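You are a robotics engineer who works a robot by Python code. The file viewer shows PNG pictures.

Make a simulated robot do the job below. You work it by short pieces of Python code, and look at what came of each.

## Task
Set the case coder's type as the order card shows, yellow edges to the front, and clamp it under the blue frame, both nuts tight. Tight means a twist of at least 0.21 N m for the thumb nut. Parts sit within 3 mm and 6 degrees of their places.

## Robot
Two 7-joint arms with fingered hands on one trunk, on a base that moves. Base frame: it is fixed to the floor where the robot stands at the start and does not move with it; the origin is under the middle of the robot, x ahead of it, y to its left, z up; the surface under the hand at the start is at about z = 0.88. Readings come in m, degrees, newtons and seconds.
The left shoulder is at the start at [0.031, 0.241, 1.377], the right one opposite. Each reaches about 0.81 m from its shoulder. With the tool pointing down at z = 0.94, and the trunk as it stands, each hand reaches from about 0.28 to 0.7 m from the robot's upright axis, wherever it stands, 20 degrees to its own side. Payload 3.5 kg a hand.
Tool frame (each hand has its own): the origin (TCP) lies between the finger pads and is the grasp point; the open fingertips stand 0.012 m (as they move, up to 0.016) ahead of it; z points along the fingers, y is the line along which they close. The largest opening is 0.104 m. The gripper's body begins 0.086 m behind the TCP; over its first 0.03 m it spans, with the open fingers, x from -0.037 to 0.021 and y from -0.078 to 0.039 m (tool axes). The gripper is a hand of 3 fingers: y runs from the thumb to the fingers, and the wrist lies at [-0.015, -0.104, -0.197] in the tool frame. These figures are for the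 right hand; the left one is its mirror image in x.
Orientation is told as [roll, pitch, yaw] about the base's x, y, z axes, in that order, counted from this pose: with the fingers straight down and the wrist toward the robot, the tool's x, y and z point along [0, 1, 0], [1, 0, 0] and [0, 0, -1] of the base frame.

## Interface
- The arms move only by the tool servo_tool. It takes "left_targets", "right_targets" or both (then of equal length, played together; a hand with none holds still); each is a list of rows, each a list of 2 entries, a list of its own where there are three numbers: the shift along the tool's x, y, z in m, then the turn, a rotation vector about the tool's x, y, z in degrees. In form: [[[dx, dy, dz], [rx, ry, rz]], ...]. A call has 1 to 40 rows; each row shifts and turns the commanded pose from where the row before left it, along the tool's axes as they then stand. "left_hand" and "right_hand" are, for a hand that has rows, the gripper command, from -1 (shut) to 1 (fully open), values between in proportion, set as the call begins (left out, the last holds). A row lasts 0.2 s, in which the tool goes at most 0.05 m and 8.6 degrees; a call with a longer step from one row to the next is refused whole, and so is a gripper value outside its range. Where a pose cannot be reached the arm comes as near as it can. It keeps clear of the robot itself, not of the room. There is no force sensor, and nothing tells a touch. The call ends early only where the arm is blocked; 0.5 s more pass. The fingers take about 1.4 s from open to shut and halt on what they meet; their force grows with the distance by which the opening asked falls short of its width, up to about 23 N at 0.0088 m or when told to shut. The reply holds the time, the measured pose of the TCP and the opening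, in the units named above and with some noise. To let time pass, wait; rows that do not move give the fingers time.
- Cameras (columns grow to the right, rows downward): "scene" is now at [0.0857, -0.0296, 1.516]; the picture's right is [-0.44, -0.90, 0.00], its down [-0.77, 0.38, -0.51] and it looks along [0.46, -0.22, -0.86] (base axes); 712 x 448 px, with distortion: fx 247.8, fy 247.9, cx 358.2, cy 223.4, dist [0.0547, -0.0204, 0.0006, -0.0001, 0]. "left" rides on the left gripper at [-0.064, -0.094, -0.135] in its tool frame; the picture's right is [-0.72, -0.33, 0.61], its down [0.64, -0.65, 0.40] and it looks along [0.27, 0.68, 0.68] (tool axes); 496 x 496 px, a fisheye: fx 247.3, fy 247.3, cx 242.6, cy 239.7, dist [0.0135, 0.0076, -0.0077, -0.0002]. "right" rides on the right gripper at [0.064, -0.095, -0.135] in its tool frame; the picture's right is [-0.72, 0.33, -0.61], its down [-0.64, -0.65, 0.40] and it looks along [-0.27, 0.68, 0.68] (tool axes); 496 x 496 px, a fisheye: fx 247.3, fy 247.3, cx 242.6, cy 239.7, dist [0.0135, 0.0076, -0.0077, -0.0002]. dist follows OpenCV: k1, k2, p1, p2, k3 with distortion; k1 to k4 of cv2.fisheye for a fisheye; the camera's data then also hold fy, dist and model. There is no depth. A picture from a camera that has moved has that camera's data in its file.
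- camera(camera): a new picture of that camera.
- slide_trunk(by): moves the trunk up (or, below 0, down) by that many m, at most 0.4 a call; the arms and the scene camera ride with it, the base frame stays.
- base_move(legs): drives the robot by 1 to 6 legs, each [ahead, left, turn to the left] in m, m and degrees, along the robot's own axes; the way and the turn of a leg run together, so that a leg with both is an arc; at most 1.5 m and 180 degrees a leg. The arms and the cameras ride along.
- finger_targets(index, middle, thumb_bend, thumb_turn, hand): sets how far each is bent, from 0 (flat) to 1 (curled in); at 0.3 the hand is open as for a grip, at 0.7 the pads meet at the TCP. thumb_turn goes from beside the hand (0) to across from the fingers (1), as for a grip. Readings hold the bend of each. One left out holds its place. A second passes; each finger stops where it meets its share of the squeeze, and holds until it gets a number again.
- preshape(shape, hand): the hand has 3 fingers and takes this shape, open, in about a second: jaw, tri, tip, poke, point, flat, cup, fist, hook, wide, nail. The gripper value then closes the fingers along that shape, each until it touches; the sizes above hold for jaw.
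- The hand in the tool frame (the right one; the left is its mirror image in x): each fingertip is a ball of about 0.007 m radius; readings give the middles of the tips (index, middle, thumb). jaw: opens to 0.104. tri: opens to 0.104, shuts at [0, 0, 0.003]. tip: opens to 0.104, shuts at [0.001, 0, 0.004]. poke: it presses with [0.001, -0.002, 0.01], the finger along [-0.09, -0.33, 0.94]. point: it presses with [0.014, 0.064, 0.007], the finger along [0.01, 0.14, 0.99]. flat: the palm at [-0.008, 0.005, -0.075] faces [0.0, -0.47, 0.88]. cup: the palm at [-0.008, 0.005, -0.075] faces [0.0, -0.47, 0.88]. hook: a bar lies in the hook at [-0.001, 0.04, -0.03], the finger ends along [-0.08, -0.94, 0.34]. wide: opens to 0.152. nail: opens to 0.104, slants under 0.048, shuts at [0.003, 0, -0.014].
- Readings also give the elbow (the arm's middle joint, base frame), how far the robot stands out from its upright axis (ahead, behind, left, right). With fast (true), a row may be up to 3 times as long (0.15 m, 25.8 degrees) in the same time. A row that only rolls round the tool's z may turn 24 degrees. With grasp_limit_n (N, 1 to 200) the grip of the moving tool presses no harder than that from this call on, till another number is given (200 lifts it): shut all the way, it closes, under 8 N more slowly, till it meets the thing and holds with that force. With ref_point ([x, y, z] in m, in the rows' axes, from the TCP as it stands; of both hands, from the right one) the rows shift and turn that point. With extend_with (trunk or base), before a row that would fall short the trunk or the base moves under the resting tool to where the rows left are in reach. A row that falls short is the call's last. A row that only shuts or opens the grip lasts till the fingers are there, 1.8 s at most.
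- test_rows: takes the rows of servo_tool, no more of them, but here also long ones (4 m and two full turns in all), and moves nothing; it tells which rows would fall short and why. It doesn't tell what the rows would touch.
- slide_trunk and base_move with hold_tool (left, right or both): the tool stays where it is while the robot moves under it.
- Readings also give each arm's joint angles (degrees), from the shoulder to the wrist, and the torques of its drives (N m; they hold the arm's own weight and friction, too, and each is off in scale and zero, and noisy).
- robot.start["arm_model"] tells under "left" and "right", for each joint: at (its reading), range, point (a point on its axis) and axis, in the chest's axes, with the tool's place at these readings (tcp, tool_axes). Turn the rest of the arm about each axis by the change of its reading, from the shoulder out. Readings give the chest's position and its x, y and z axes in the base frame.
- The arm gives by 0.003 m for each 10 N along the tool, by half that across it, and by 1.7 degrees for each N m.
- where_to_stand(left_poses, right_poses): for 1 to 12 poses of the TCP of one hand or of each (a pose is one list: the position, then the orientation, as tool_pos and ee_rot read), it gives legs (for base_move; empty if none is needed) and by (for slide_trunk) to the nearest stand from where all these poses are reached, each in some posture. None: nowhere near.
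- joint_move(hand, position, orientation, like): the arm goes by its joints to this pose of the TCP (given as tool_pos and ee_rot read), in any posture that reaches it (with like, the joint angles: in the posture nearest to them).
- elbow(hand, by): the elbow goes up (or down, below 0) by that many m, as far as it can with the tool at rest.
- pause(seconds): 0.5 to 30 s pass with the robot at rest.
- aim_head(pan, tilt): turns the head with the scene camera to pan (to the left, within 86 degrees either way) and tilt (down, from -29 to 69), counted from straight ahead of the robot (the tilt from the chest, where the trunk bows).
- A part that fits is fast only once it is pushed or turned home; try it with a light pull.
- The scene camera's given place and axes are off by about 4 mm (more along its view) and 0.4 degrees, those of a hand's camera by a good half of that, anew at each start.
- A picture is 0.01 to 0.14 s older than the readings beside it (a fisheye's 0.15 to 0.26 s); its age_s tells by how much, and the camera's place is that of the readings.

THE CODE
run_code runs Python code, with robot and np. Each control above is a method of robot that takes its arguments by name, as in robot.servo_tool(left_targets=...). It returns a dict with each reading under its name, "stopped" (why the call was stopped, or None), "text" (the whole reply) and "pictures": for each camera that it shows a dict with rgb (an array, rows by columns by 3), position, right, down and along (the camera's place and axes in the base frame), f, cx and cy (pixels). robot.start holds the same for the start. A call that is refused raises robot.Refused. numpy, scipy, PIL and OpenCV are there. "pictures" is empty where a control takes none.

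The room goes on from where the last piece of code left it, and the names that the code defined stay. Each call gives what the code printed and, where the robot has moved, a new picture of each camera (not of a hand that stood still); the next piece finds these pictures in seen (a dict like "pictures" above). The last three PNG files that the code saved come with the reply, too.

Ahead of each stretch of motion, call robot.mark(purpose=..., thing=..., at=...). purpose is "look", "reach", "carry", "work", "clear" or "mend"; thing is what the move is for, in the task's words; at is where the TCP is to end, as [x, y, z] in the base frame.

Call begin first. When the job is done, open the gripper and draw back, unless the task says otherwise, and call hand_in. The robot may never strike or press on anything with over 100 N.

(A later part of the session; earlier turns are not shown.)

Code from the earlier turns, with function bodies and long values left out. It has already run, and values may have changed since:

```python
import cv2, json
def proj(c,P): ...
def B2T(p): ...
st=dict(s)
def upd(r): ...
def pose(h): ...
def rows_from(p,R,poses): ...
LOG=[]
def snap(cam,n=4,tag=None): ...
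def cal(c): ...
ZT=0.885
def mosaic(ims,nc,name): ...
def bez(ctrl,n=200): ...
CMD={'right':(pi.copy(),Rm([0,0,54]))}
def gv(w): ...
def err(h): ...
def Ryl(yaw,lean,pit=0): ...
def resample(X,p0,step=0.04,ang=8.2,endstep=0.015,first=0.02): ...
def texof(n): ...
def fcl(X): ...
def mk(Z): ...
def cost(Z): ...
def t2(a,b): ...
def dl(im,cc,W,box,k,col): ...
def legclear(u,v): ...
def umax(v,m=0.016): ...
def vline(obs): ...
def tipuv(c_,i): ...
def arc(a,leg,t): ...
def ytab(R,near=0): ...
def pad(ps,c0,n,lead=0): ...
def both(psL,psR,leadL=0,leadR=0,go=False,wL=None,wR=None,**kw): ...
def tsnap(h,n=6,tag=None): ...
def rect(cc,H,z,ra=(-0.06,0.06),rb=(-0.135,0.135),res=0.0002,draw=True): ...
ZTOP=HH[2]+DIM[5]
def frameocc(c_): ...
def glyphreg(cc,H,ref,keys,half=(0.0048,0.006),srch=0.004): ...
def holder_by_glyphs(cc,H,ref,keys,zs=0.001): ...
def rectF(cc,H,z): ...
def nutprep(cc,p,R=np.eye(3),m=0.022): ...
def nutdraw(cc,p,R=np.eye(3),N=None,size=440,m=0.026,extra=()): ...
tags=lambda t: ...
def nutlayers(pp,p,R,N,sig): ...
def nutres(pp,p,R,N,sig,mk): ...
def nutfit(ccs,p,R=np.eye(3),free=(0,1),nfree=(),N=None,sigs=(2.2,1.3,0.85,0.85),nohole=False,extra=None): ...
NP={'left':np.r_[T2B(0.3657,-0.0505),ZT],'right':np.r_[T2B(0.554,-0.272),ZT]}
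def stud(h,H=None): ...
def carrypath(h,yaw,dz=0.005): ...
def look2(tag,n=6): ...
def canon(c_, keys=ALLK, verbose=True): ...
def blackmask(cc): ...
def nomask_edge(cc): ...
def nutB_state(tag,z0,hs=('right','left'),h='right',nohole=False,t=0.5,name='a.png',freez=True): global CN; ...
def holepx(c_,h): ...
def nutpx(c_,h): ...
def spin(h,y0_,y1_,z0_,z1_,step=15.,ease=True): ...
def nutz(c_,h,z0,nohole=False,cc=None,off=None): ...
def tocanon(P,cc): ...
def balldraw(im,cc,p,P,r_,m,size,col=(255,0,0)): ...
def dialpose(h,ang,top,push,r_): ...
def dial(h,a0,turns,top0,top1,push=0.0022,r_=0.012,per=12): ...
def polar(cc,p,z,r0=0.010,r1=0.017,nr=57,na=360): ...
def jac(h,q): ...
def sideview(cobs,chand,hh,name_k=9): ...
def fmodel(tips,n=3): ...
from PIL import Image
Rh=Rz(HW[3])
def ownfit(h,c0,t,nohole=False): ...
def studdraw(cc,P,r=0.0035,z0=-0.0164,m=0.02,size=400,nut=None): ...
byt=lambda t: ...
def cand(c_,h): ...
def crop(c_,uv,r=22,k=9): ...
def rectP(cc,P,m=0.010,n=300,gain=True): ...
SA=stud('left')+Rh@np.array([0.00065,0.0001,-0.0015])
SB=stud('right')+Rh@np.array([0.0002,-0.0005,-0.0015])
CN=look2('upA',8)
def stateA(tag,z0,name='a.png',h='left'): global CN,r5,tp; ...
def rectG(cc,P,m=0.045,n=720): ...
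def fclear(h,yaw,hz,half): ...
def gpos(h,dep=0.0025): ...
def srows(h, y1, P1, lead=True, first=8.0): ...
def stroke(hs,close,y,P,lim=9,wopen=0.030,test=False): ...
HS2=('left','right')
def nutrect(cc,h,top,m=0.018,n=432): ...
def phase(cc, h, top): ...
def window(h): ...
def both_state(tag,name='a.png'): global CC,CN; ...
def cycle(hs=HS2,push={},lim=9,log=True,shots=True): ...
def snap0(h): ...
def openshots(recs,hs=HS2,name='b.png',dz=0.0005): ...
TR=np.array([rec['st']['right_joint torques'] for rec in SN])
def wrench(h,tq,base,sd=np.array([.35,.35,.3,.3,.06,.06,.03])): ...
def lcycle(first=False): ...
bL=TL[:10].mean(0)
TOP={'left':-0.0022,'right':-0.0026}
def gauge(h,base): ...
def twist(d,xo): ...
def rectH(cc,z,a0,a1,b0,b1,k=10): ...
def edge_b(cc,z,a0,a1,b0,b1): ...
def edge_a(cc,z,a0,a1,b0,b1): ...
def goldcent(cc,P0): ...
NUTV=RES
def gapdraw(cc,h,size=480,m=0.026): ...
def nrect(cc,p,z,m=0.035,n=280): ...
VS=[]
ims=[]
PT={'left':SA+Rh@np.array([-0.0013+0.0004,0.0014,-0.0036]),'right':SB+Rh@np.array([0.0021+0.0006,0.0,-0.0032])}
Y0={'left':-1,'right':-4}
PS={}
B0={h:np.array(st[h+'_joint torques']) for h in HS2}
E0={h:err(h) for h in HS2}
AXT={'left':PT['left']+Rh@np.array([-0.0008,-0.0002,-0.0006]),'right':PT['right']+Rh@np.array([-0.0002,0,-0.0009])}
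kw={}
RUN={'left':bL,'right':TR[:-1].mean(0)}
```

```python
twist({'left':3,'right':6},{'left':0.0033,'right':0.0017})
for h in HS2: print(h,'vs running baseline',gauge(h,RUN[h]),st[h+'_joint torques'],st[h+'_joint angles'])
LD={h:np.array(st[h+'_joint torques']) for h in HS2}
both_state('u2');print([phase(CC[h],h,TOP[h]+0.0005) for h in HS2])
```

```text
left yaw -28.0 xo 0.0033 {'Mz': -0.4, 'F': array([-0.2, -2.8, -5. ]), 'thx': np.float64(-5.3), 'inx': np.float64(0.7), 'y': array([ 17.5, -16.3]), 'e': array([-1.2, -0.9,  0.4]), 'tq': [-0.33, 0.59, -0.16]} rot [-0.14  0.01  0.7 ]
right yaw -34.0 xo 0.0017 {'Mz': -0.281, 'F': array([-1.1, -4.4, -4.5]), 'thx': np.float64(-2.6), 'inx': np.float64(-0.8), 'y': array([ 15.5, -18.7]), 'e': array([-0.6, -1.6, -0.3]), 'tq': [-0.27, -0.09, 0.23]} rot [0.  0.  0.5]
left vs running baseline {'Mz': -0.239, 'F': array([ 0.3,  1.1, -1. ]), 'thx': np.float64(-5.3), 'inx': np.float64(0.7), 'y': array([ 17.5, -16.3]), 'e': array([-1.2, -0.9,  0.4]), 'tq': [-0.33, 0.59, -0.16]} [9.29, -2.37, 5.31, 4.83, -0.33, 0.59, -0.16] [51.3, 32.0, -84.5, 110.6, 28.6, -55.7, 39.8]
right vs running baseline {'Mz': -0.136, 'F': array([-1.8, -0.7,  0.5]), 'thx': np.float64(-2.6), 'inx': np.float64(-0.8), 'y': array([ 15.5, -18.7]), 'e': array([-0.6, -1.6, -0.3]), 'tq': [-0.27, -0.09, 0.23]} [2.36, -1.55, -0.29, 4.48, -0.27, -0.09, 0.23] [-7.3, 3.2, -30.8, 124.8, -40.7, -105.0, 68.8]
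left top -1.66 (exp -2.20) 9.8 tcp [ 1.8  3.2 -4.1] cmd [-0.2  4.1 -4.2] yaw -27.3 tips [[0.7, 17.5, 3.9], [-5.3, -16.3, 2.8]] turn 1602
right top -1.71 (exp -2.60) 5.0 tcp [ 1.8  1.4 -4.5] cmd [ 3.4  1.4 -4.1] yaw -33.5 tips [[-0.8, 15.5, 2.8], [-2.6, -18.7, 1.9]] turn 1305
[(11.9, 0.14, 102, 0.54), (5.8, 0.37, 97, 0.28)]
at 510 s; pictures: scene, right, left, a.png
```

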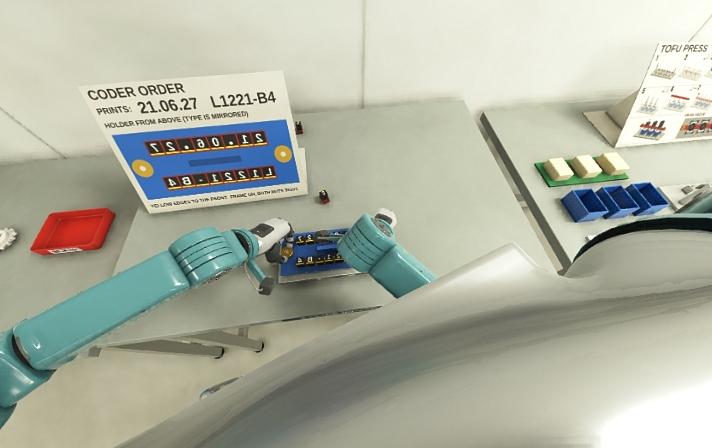

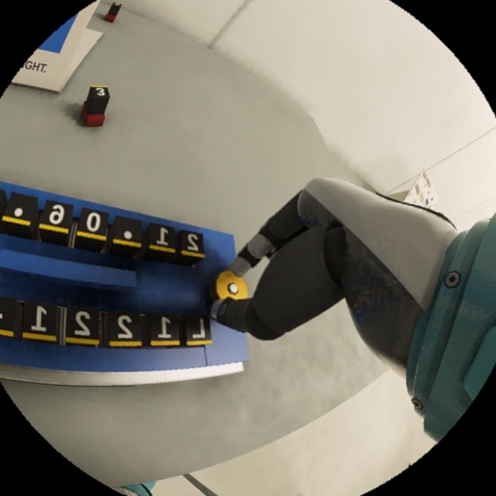

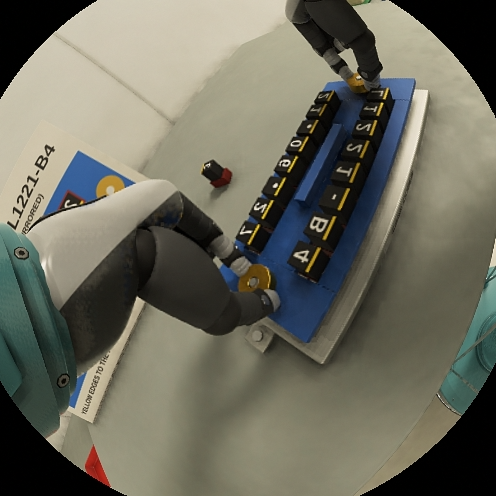

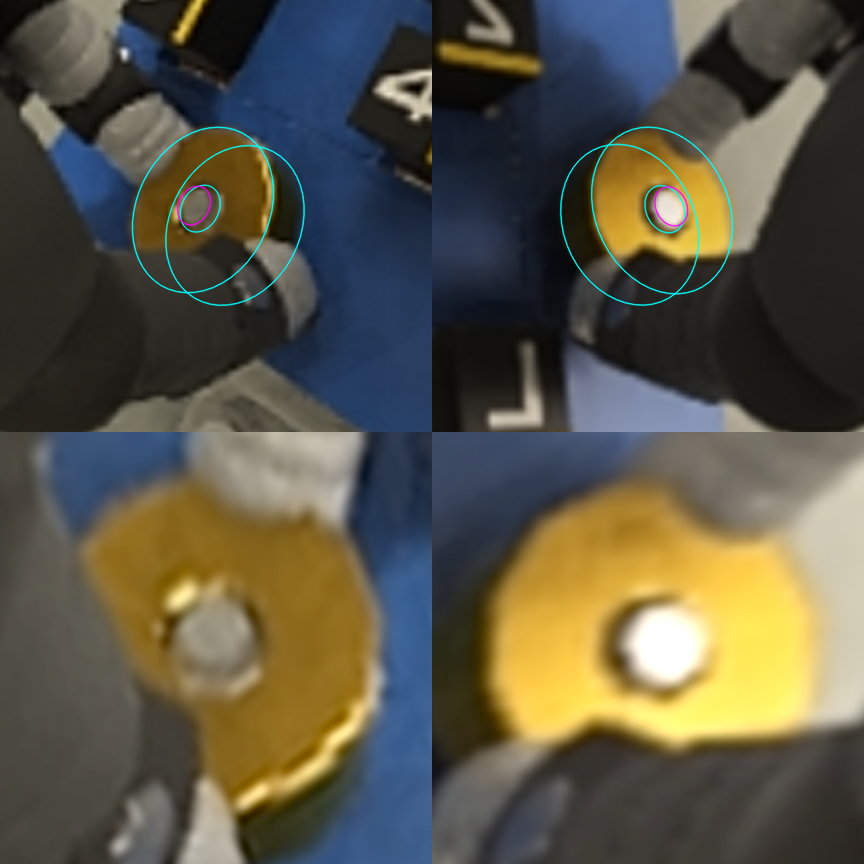

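```python
END={};P1={};P2={}
for h,dv in(('left',0.07),('right',-0.06)):
    p,R=CMD[h];y=ytab(R);u_,v_=B2T(p[:2])
    P1[h]=[(p,R)]+[(p+[0,0,z],Ryl(y+dy,0)) for z,dy in((0.006,3),(0.018,8),(0.036,13))]
    z0=p[2]+0.036;X=bez([[u_,v_,z0,y+13,0,0],[u_,v_,z0+0.06,y+16,0,0],[u_-0.01,v_+dv,z0+0.10,-12 if h=='left' else 8,0,0]],100)
    P2[h]=resample(X,P1[h][-1][0],first=0.025,endstep=0.02,step=0.04);END[h]=P2[h][-1][0]
both(P1['left']+P2['left'],P1['right']+P2['right'])
robot.mark(purpose='clear',thing='both thumb nuts',at=END['right'].tolist())
both(P1['left'],P1['right'],go=True,wL=0.028,wR=0.028)
both(P2['left'],P2['right'],go=True,wL=0.104,wR=0.104)
cS=snap('scene',6,'final');CN={k:tsnap(k,8,'final'+k[0].upper()) for k in('right','left')}
Image.fromarray(cv2.resize(cS['rgb'][50:310,60:440],None,fx=3.6,fy=3.6,interpolation=cv2.INTER_CUBIC)).save('a.png')
CC={k:nomask_edge(canon(CN[k])) for k in CN}
mosaic([np.clip(rectH(CC[k],ZTOP,-0.065,0.065,-0.14,0.14,k=4.5).astype(float)**0.85*2.5,0,255).astype(np.uint8) for k in('left','right')],1,'b.png')
print([phase(CC[h],h,TOP[h]+0.0005) for h in HS2],pose('left')[0],pose('right')[0],st['left_width'],st['right_width'])
```

```text
rows 9 arms 0.04 card 0.159 [ 59.  43. -70. 130.  41. -78.  50.] [   5.   -5.   -2.  143.  -13. -114.    2.] right hand would fall short: row 6, 7, 8, 9 (row 6: joint 4, 6 at its end (1 is at the shoulder); short by 0.011 m and 2.0 degrees; the last pose is in reach with the trunk moved by 0.1 m; with extend_with the robot looks for a place from which the rows are in reach)
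left fingertips at the last pose, as now bent (base frame): [[0.278, -0.178, 1.058], [0.265, -0.161, 1.121], [0.246, -0.165, 1.059]]
right fingertips at the last pose, as now bent (base frame): [[0.161, -0.5, 1.059], [0.143, -0.506, 1.121], [0.127, -0.496, 1.06]]
rows 4 arms 0.04 card 0.159 [ 51.  30. -80. 117.  24. -70.  52.] [  -6.    8.  -32.  134.  -35. -106.   57.] ok
rows 5 arms 0.047 card 0.186 [ 61.  43. -71. 130.  41. -77.  50.] [   6.   -8.    0.  143.  -16. -114.   -2.] right hand would fall short: row 2, 3, 4, 5 (row 2: joint 4, 6 at its end (1 is at the shoulder); short by 0.011 m and 2.0 degrees; the last pose is in reach with the trunk moved by 0.1 m; with extend_with the robot looks for a place from which the rows are in reach)
left fingertips at the last pose, as now bent (base frame): [[0.282, -0.181, 1.058], [0.265, -0.16, 1.11], [0.245, -0.158, 1.059]]
right fingertips at the last pose, as now bent (base frame): [[0.167, -0.501, 1.058], [0.14, -0.504, 1.112], [0.125, -0.493, 1.059]]
Traceback (most recent call last):
  File "code238", line 10, in <module>
    both(P2['left'],P2['right'],go=True,wL=0.104,wR=0.104)
    ~~~~^^^^^^^^^^^^^^^^^^^^^^^^^^^^^^^^^^^^^^^^^^^^^^^^^^
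  File "code153", line 16, in both
    assert ok and dm>0.015 and cl>0.01
           ^^^^^^^^^^^^^^^^^^^^^^^^^^^
AssertionError
at 512 s; pictures: scene, right, left
```

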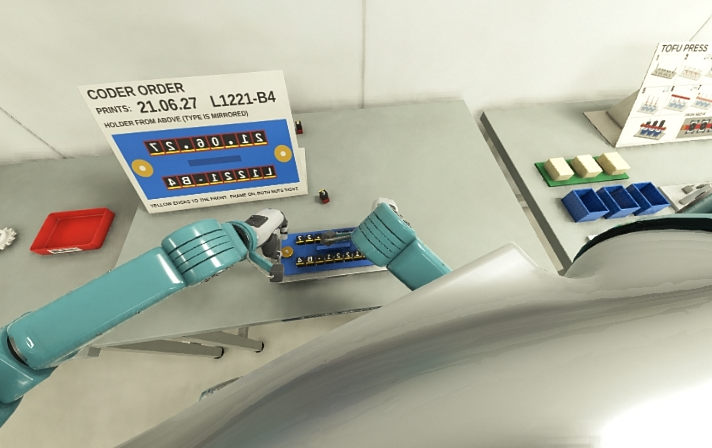

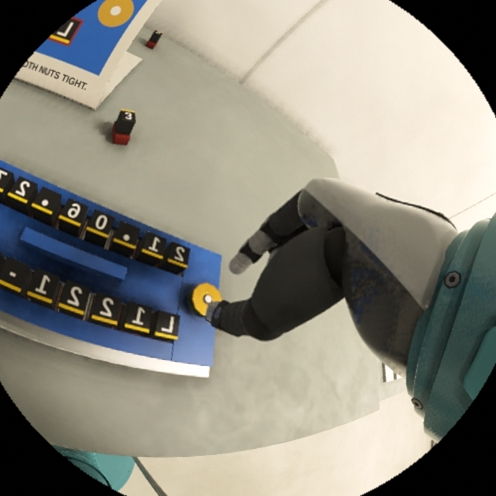

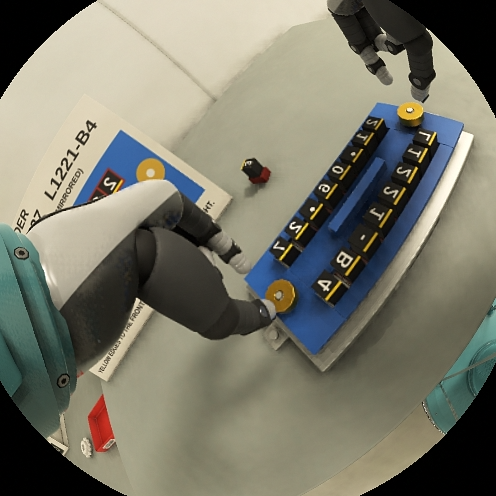

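```python
both_state('v0');print([phase(CC[h],h,TOP[h]+0.0005) for h in HS2])
def outpath(h,du,dv,dz,y1):
    p,R=CMD[h];y=ytab(R);u_,v_=B2T(p[:2]);X=bez([[u_,v_,p[2],y,0,0],[u_+du*0.4,v_+dv*0.35,p[2]+dz*0.55,(y+y1)/2,0,0],[u_+du,v_+dv,p[2]+dz,y1,0,0]],100);return resample(X,p,first=0.02,endstep=0.02,step=0.04)
for a in((0.02,-0.10,0.09,20),(0.04,-0.10,0.09,25),(0.0,-0.12,0.08,30)):
    both(outpath('left',-0.01,0.08,0.09,-15),outpath('right',*a))
```

```text
left top -1.7 (exp -2.20) 8.3 tcp [ 1.5  3.  32.5] cmd [-0.2  4.1 31.8] yaw -15.1 tips [[-0.2, 21.6, 4.3], [-0.1, -22.5, 3.2]] turn 1602
right top -1.97 (exp -2.60) 6.9 tcp [ 1.8  1.3 29. ] cmd [ 3.4  1.4 31.9] yaw -21.0 tips [[0.3, 21.2, 3.9], [-0.2, -21.6, 2.6]] turn 1305
[(5.8, 0.15, 87, 0.07), (8.6, 0.14, 82, 0.05)]
rows 6 arms 0.072 card 0.182 [ 61.  46. -72. 128.  43. -72.  46.] [ -8.  43.   6. 143.  37. -90.  29.] right hand would fall short: row 2, 3, 4, 5, 6 (row 2: joint 4 at its end (1 is at the shoulder); short by 0.005 m and 1.0 degrees; the last pose is in reach with the trunk moved by 0.1 m; with extend_with the robot looks for a place from which the rows are in reach)
left fingertips at the last pose, as now bent (base frame): [[0.285, -0.173, 1.048], [0.268, -0.15, 1.1], [0.249, -0.147, 1.049]]
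right fingertips at the last pose, as now bent (base frame): [[0.182, -0.545, 1.048], [0.156, -0.553, 1.102], [0.139, -0.545, 1.049]]
rows 6 arms 0.074 card 0.182 [ 61.  46. -72. 128.  43. -72.  46.] [ -8.  41.   9. 143.  39. -90.  22.] right hand would fall short: row 3, 4, 5, 6 (row 3: joint 4 at its end (1 is at the shoulder); short by 0.025 m and 8.0 degrees; the last pose is in reach with the trunk moved by 0.05 m; with extend_with the robot looks for a place from which the rows are in reach)
left fingertips at the last pose, as now bent (base frame): [[0.285, -0.173, 1.048], [0.268, -0.15, 1.1], [0.249, -0.147, 1.049]]
right fingertips at the last pose, as now bent (base frame): [[0.201, -0.55, 1.048], [0.176, -0.56, 1.102], [0.158, -0.554, 1.049]]
rows 7 arms 0.072 card 0.182 [ 61.  46. -72. 128.  43. -72.  46.] [-27.  49.  20. 143.  49. -73.  17.] right hand would fall short: row 2, 3, 4, 5, 6, 7 (row 2: joint 4 at its end (1 is at the shoulder); short by 0.003 m and 1.0 degrees; the last pose is in reach with the trunk moved by 0.1 m; with extend_with the robot looks for a place from which the rows are in reach)
left fingertips at the last pose, as now bent (base frame): [[0.285, -0.173, 1.048], [0.268, -0.15, 1.1], [0.249, -0.147, 1.049]]
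right fingertips at the last pose, as now bent (base frame): [[0.156, -0.553, 1.038], [0.132, -0.566, 1.092], [0.114, -0.561, 1.039]]
at 512 s; pictures: scene, a.png
```

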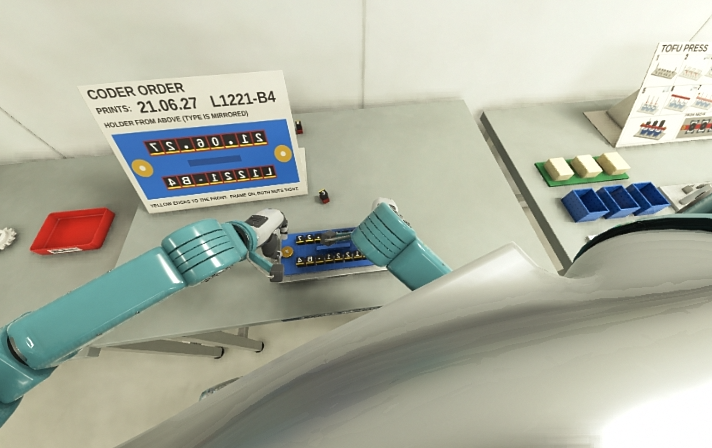

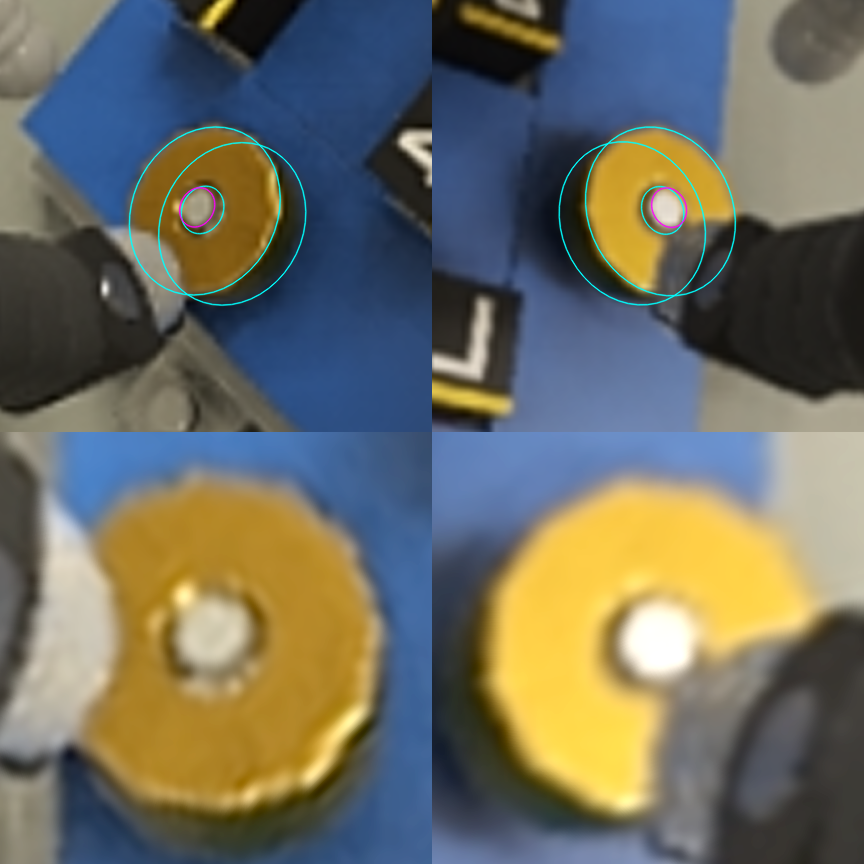

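```python
L_,R__=outpath('left',0.0,0.05,0.015,-15),outpath('right',0.02,-0.05,0.012,-8)
robot.mark(purpose='clear',thing='both thumb nuts',at=(R__[-1][0]+[0,0,0.12]).tolist())
both(L_,R__,go=True,wL=0.104,wR=0.104)
r=upd(robot.slide_trunk(by=0.12));print(r['stopped'],pose('left')[0],pose('right')[0],st['left_width'],st['right_width'])
cS=snap('scene',6,'final');CN={k:tsnap(k,8,'final'+k[0].upper()) for k in('right','left')}
Image.fromarray(cv2.resize(cS['rgb'][50:330,60:460],None,fx=3.4,fy=3.4,interpolation=cv2.INTER_CUBIC)).save('a.png')
mosaic([np.clip(rectH(cal(CN[k]),ZTOP,-0.065,0.065,-0.14,0.14,k=4.5).astype(float)**0.85*2.5,0,255).astype(np.uint8) for k in('left','right')],1,'b.png')
```

```text
rows 3 arms 0.077 card 0.172 [ 54.  39. -79. 120.  30. -66.  49.] [ -9.  19. -19. 142. -15. -99.  47.] ok
None [ 0.2664 -0.1911  1.0961] [ 0.1782 -0.4972  1.0927] 0.104 0.0979
at 515 s; pictures: scene, right, left, a.png, b.png
```

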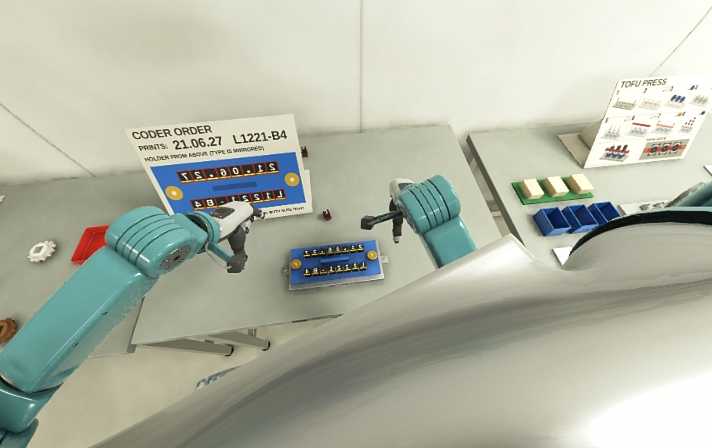

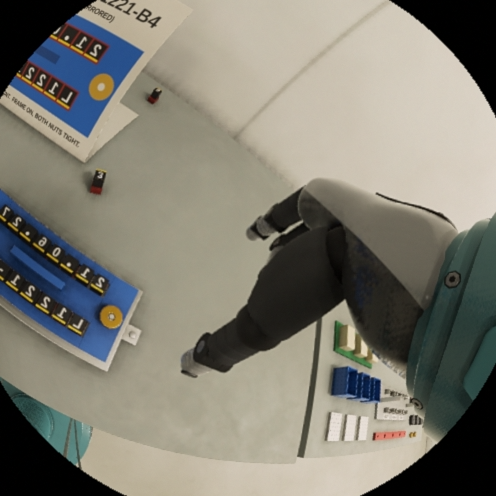

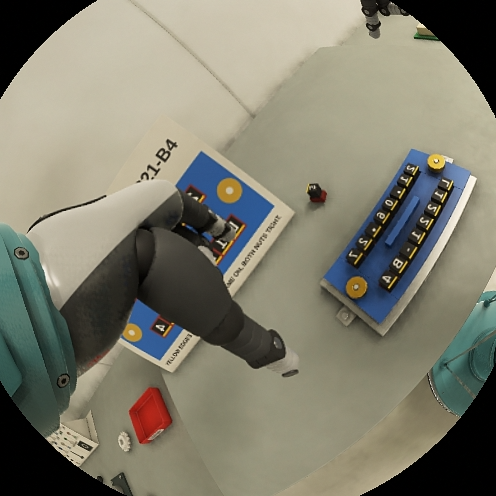

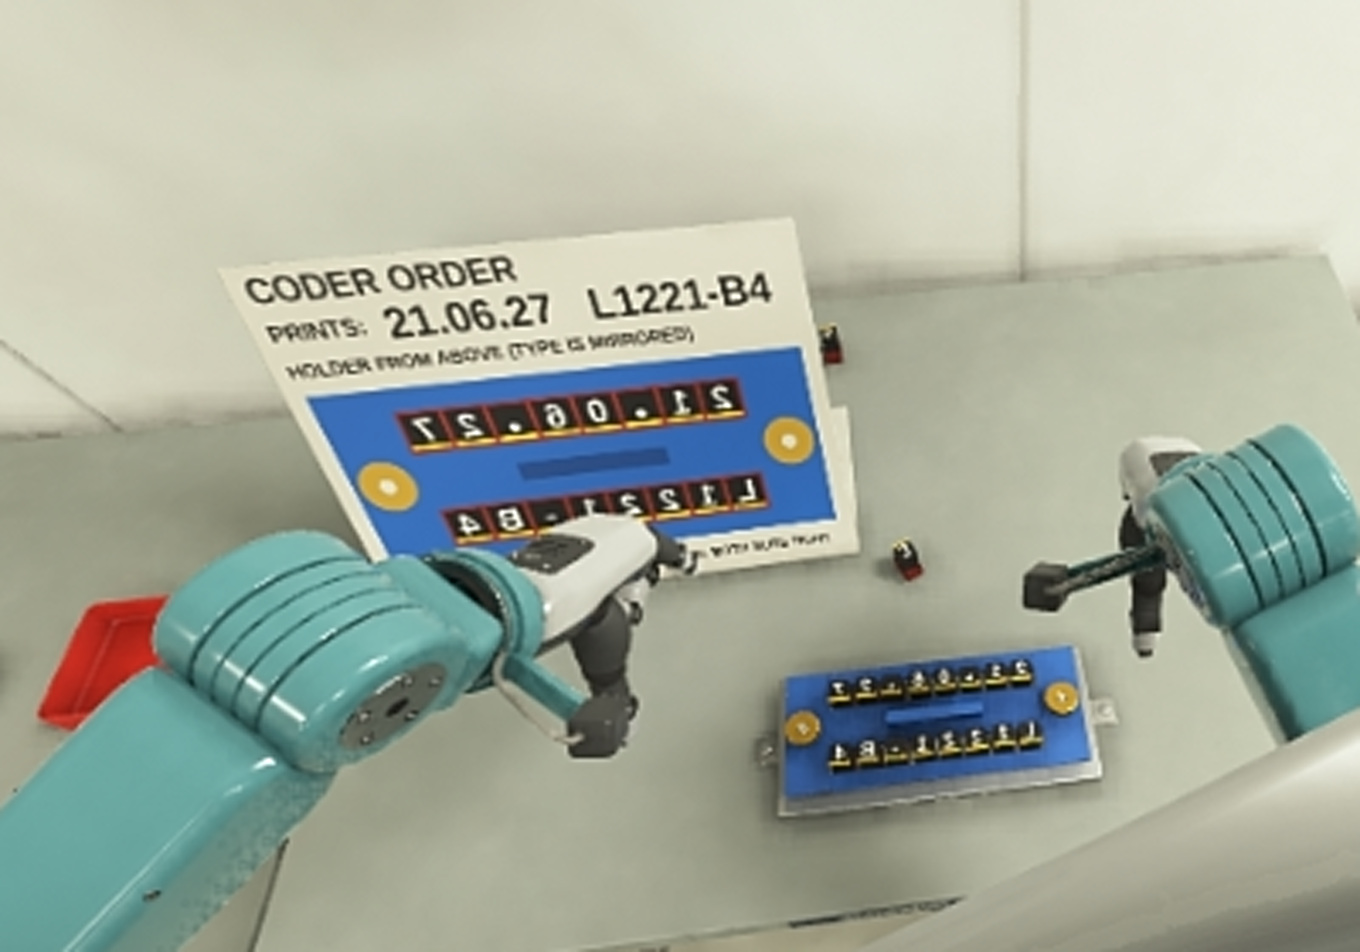

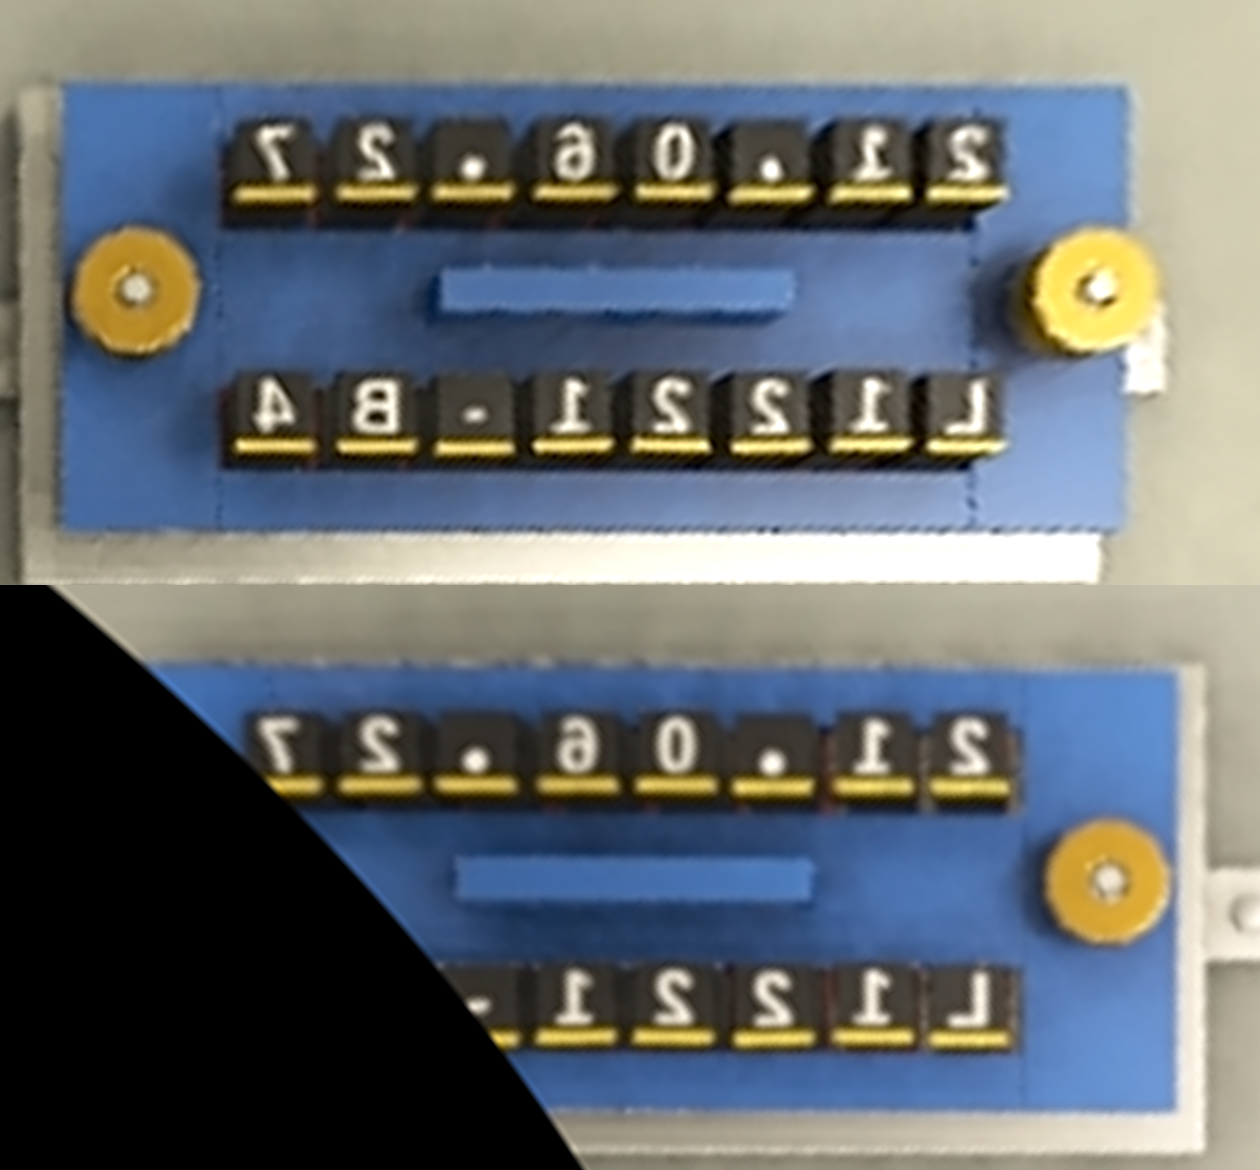

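Request:
hand_in()

```text
Handed in.
```

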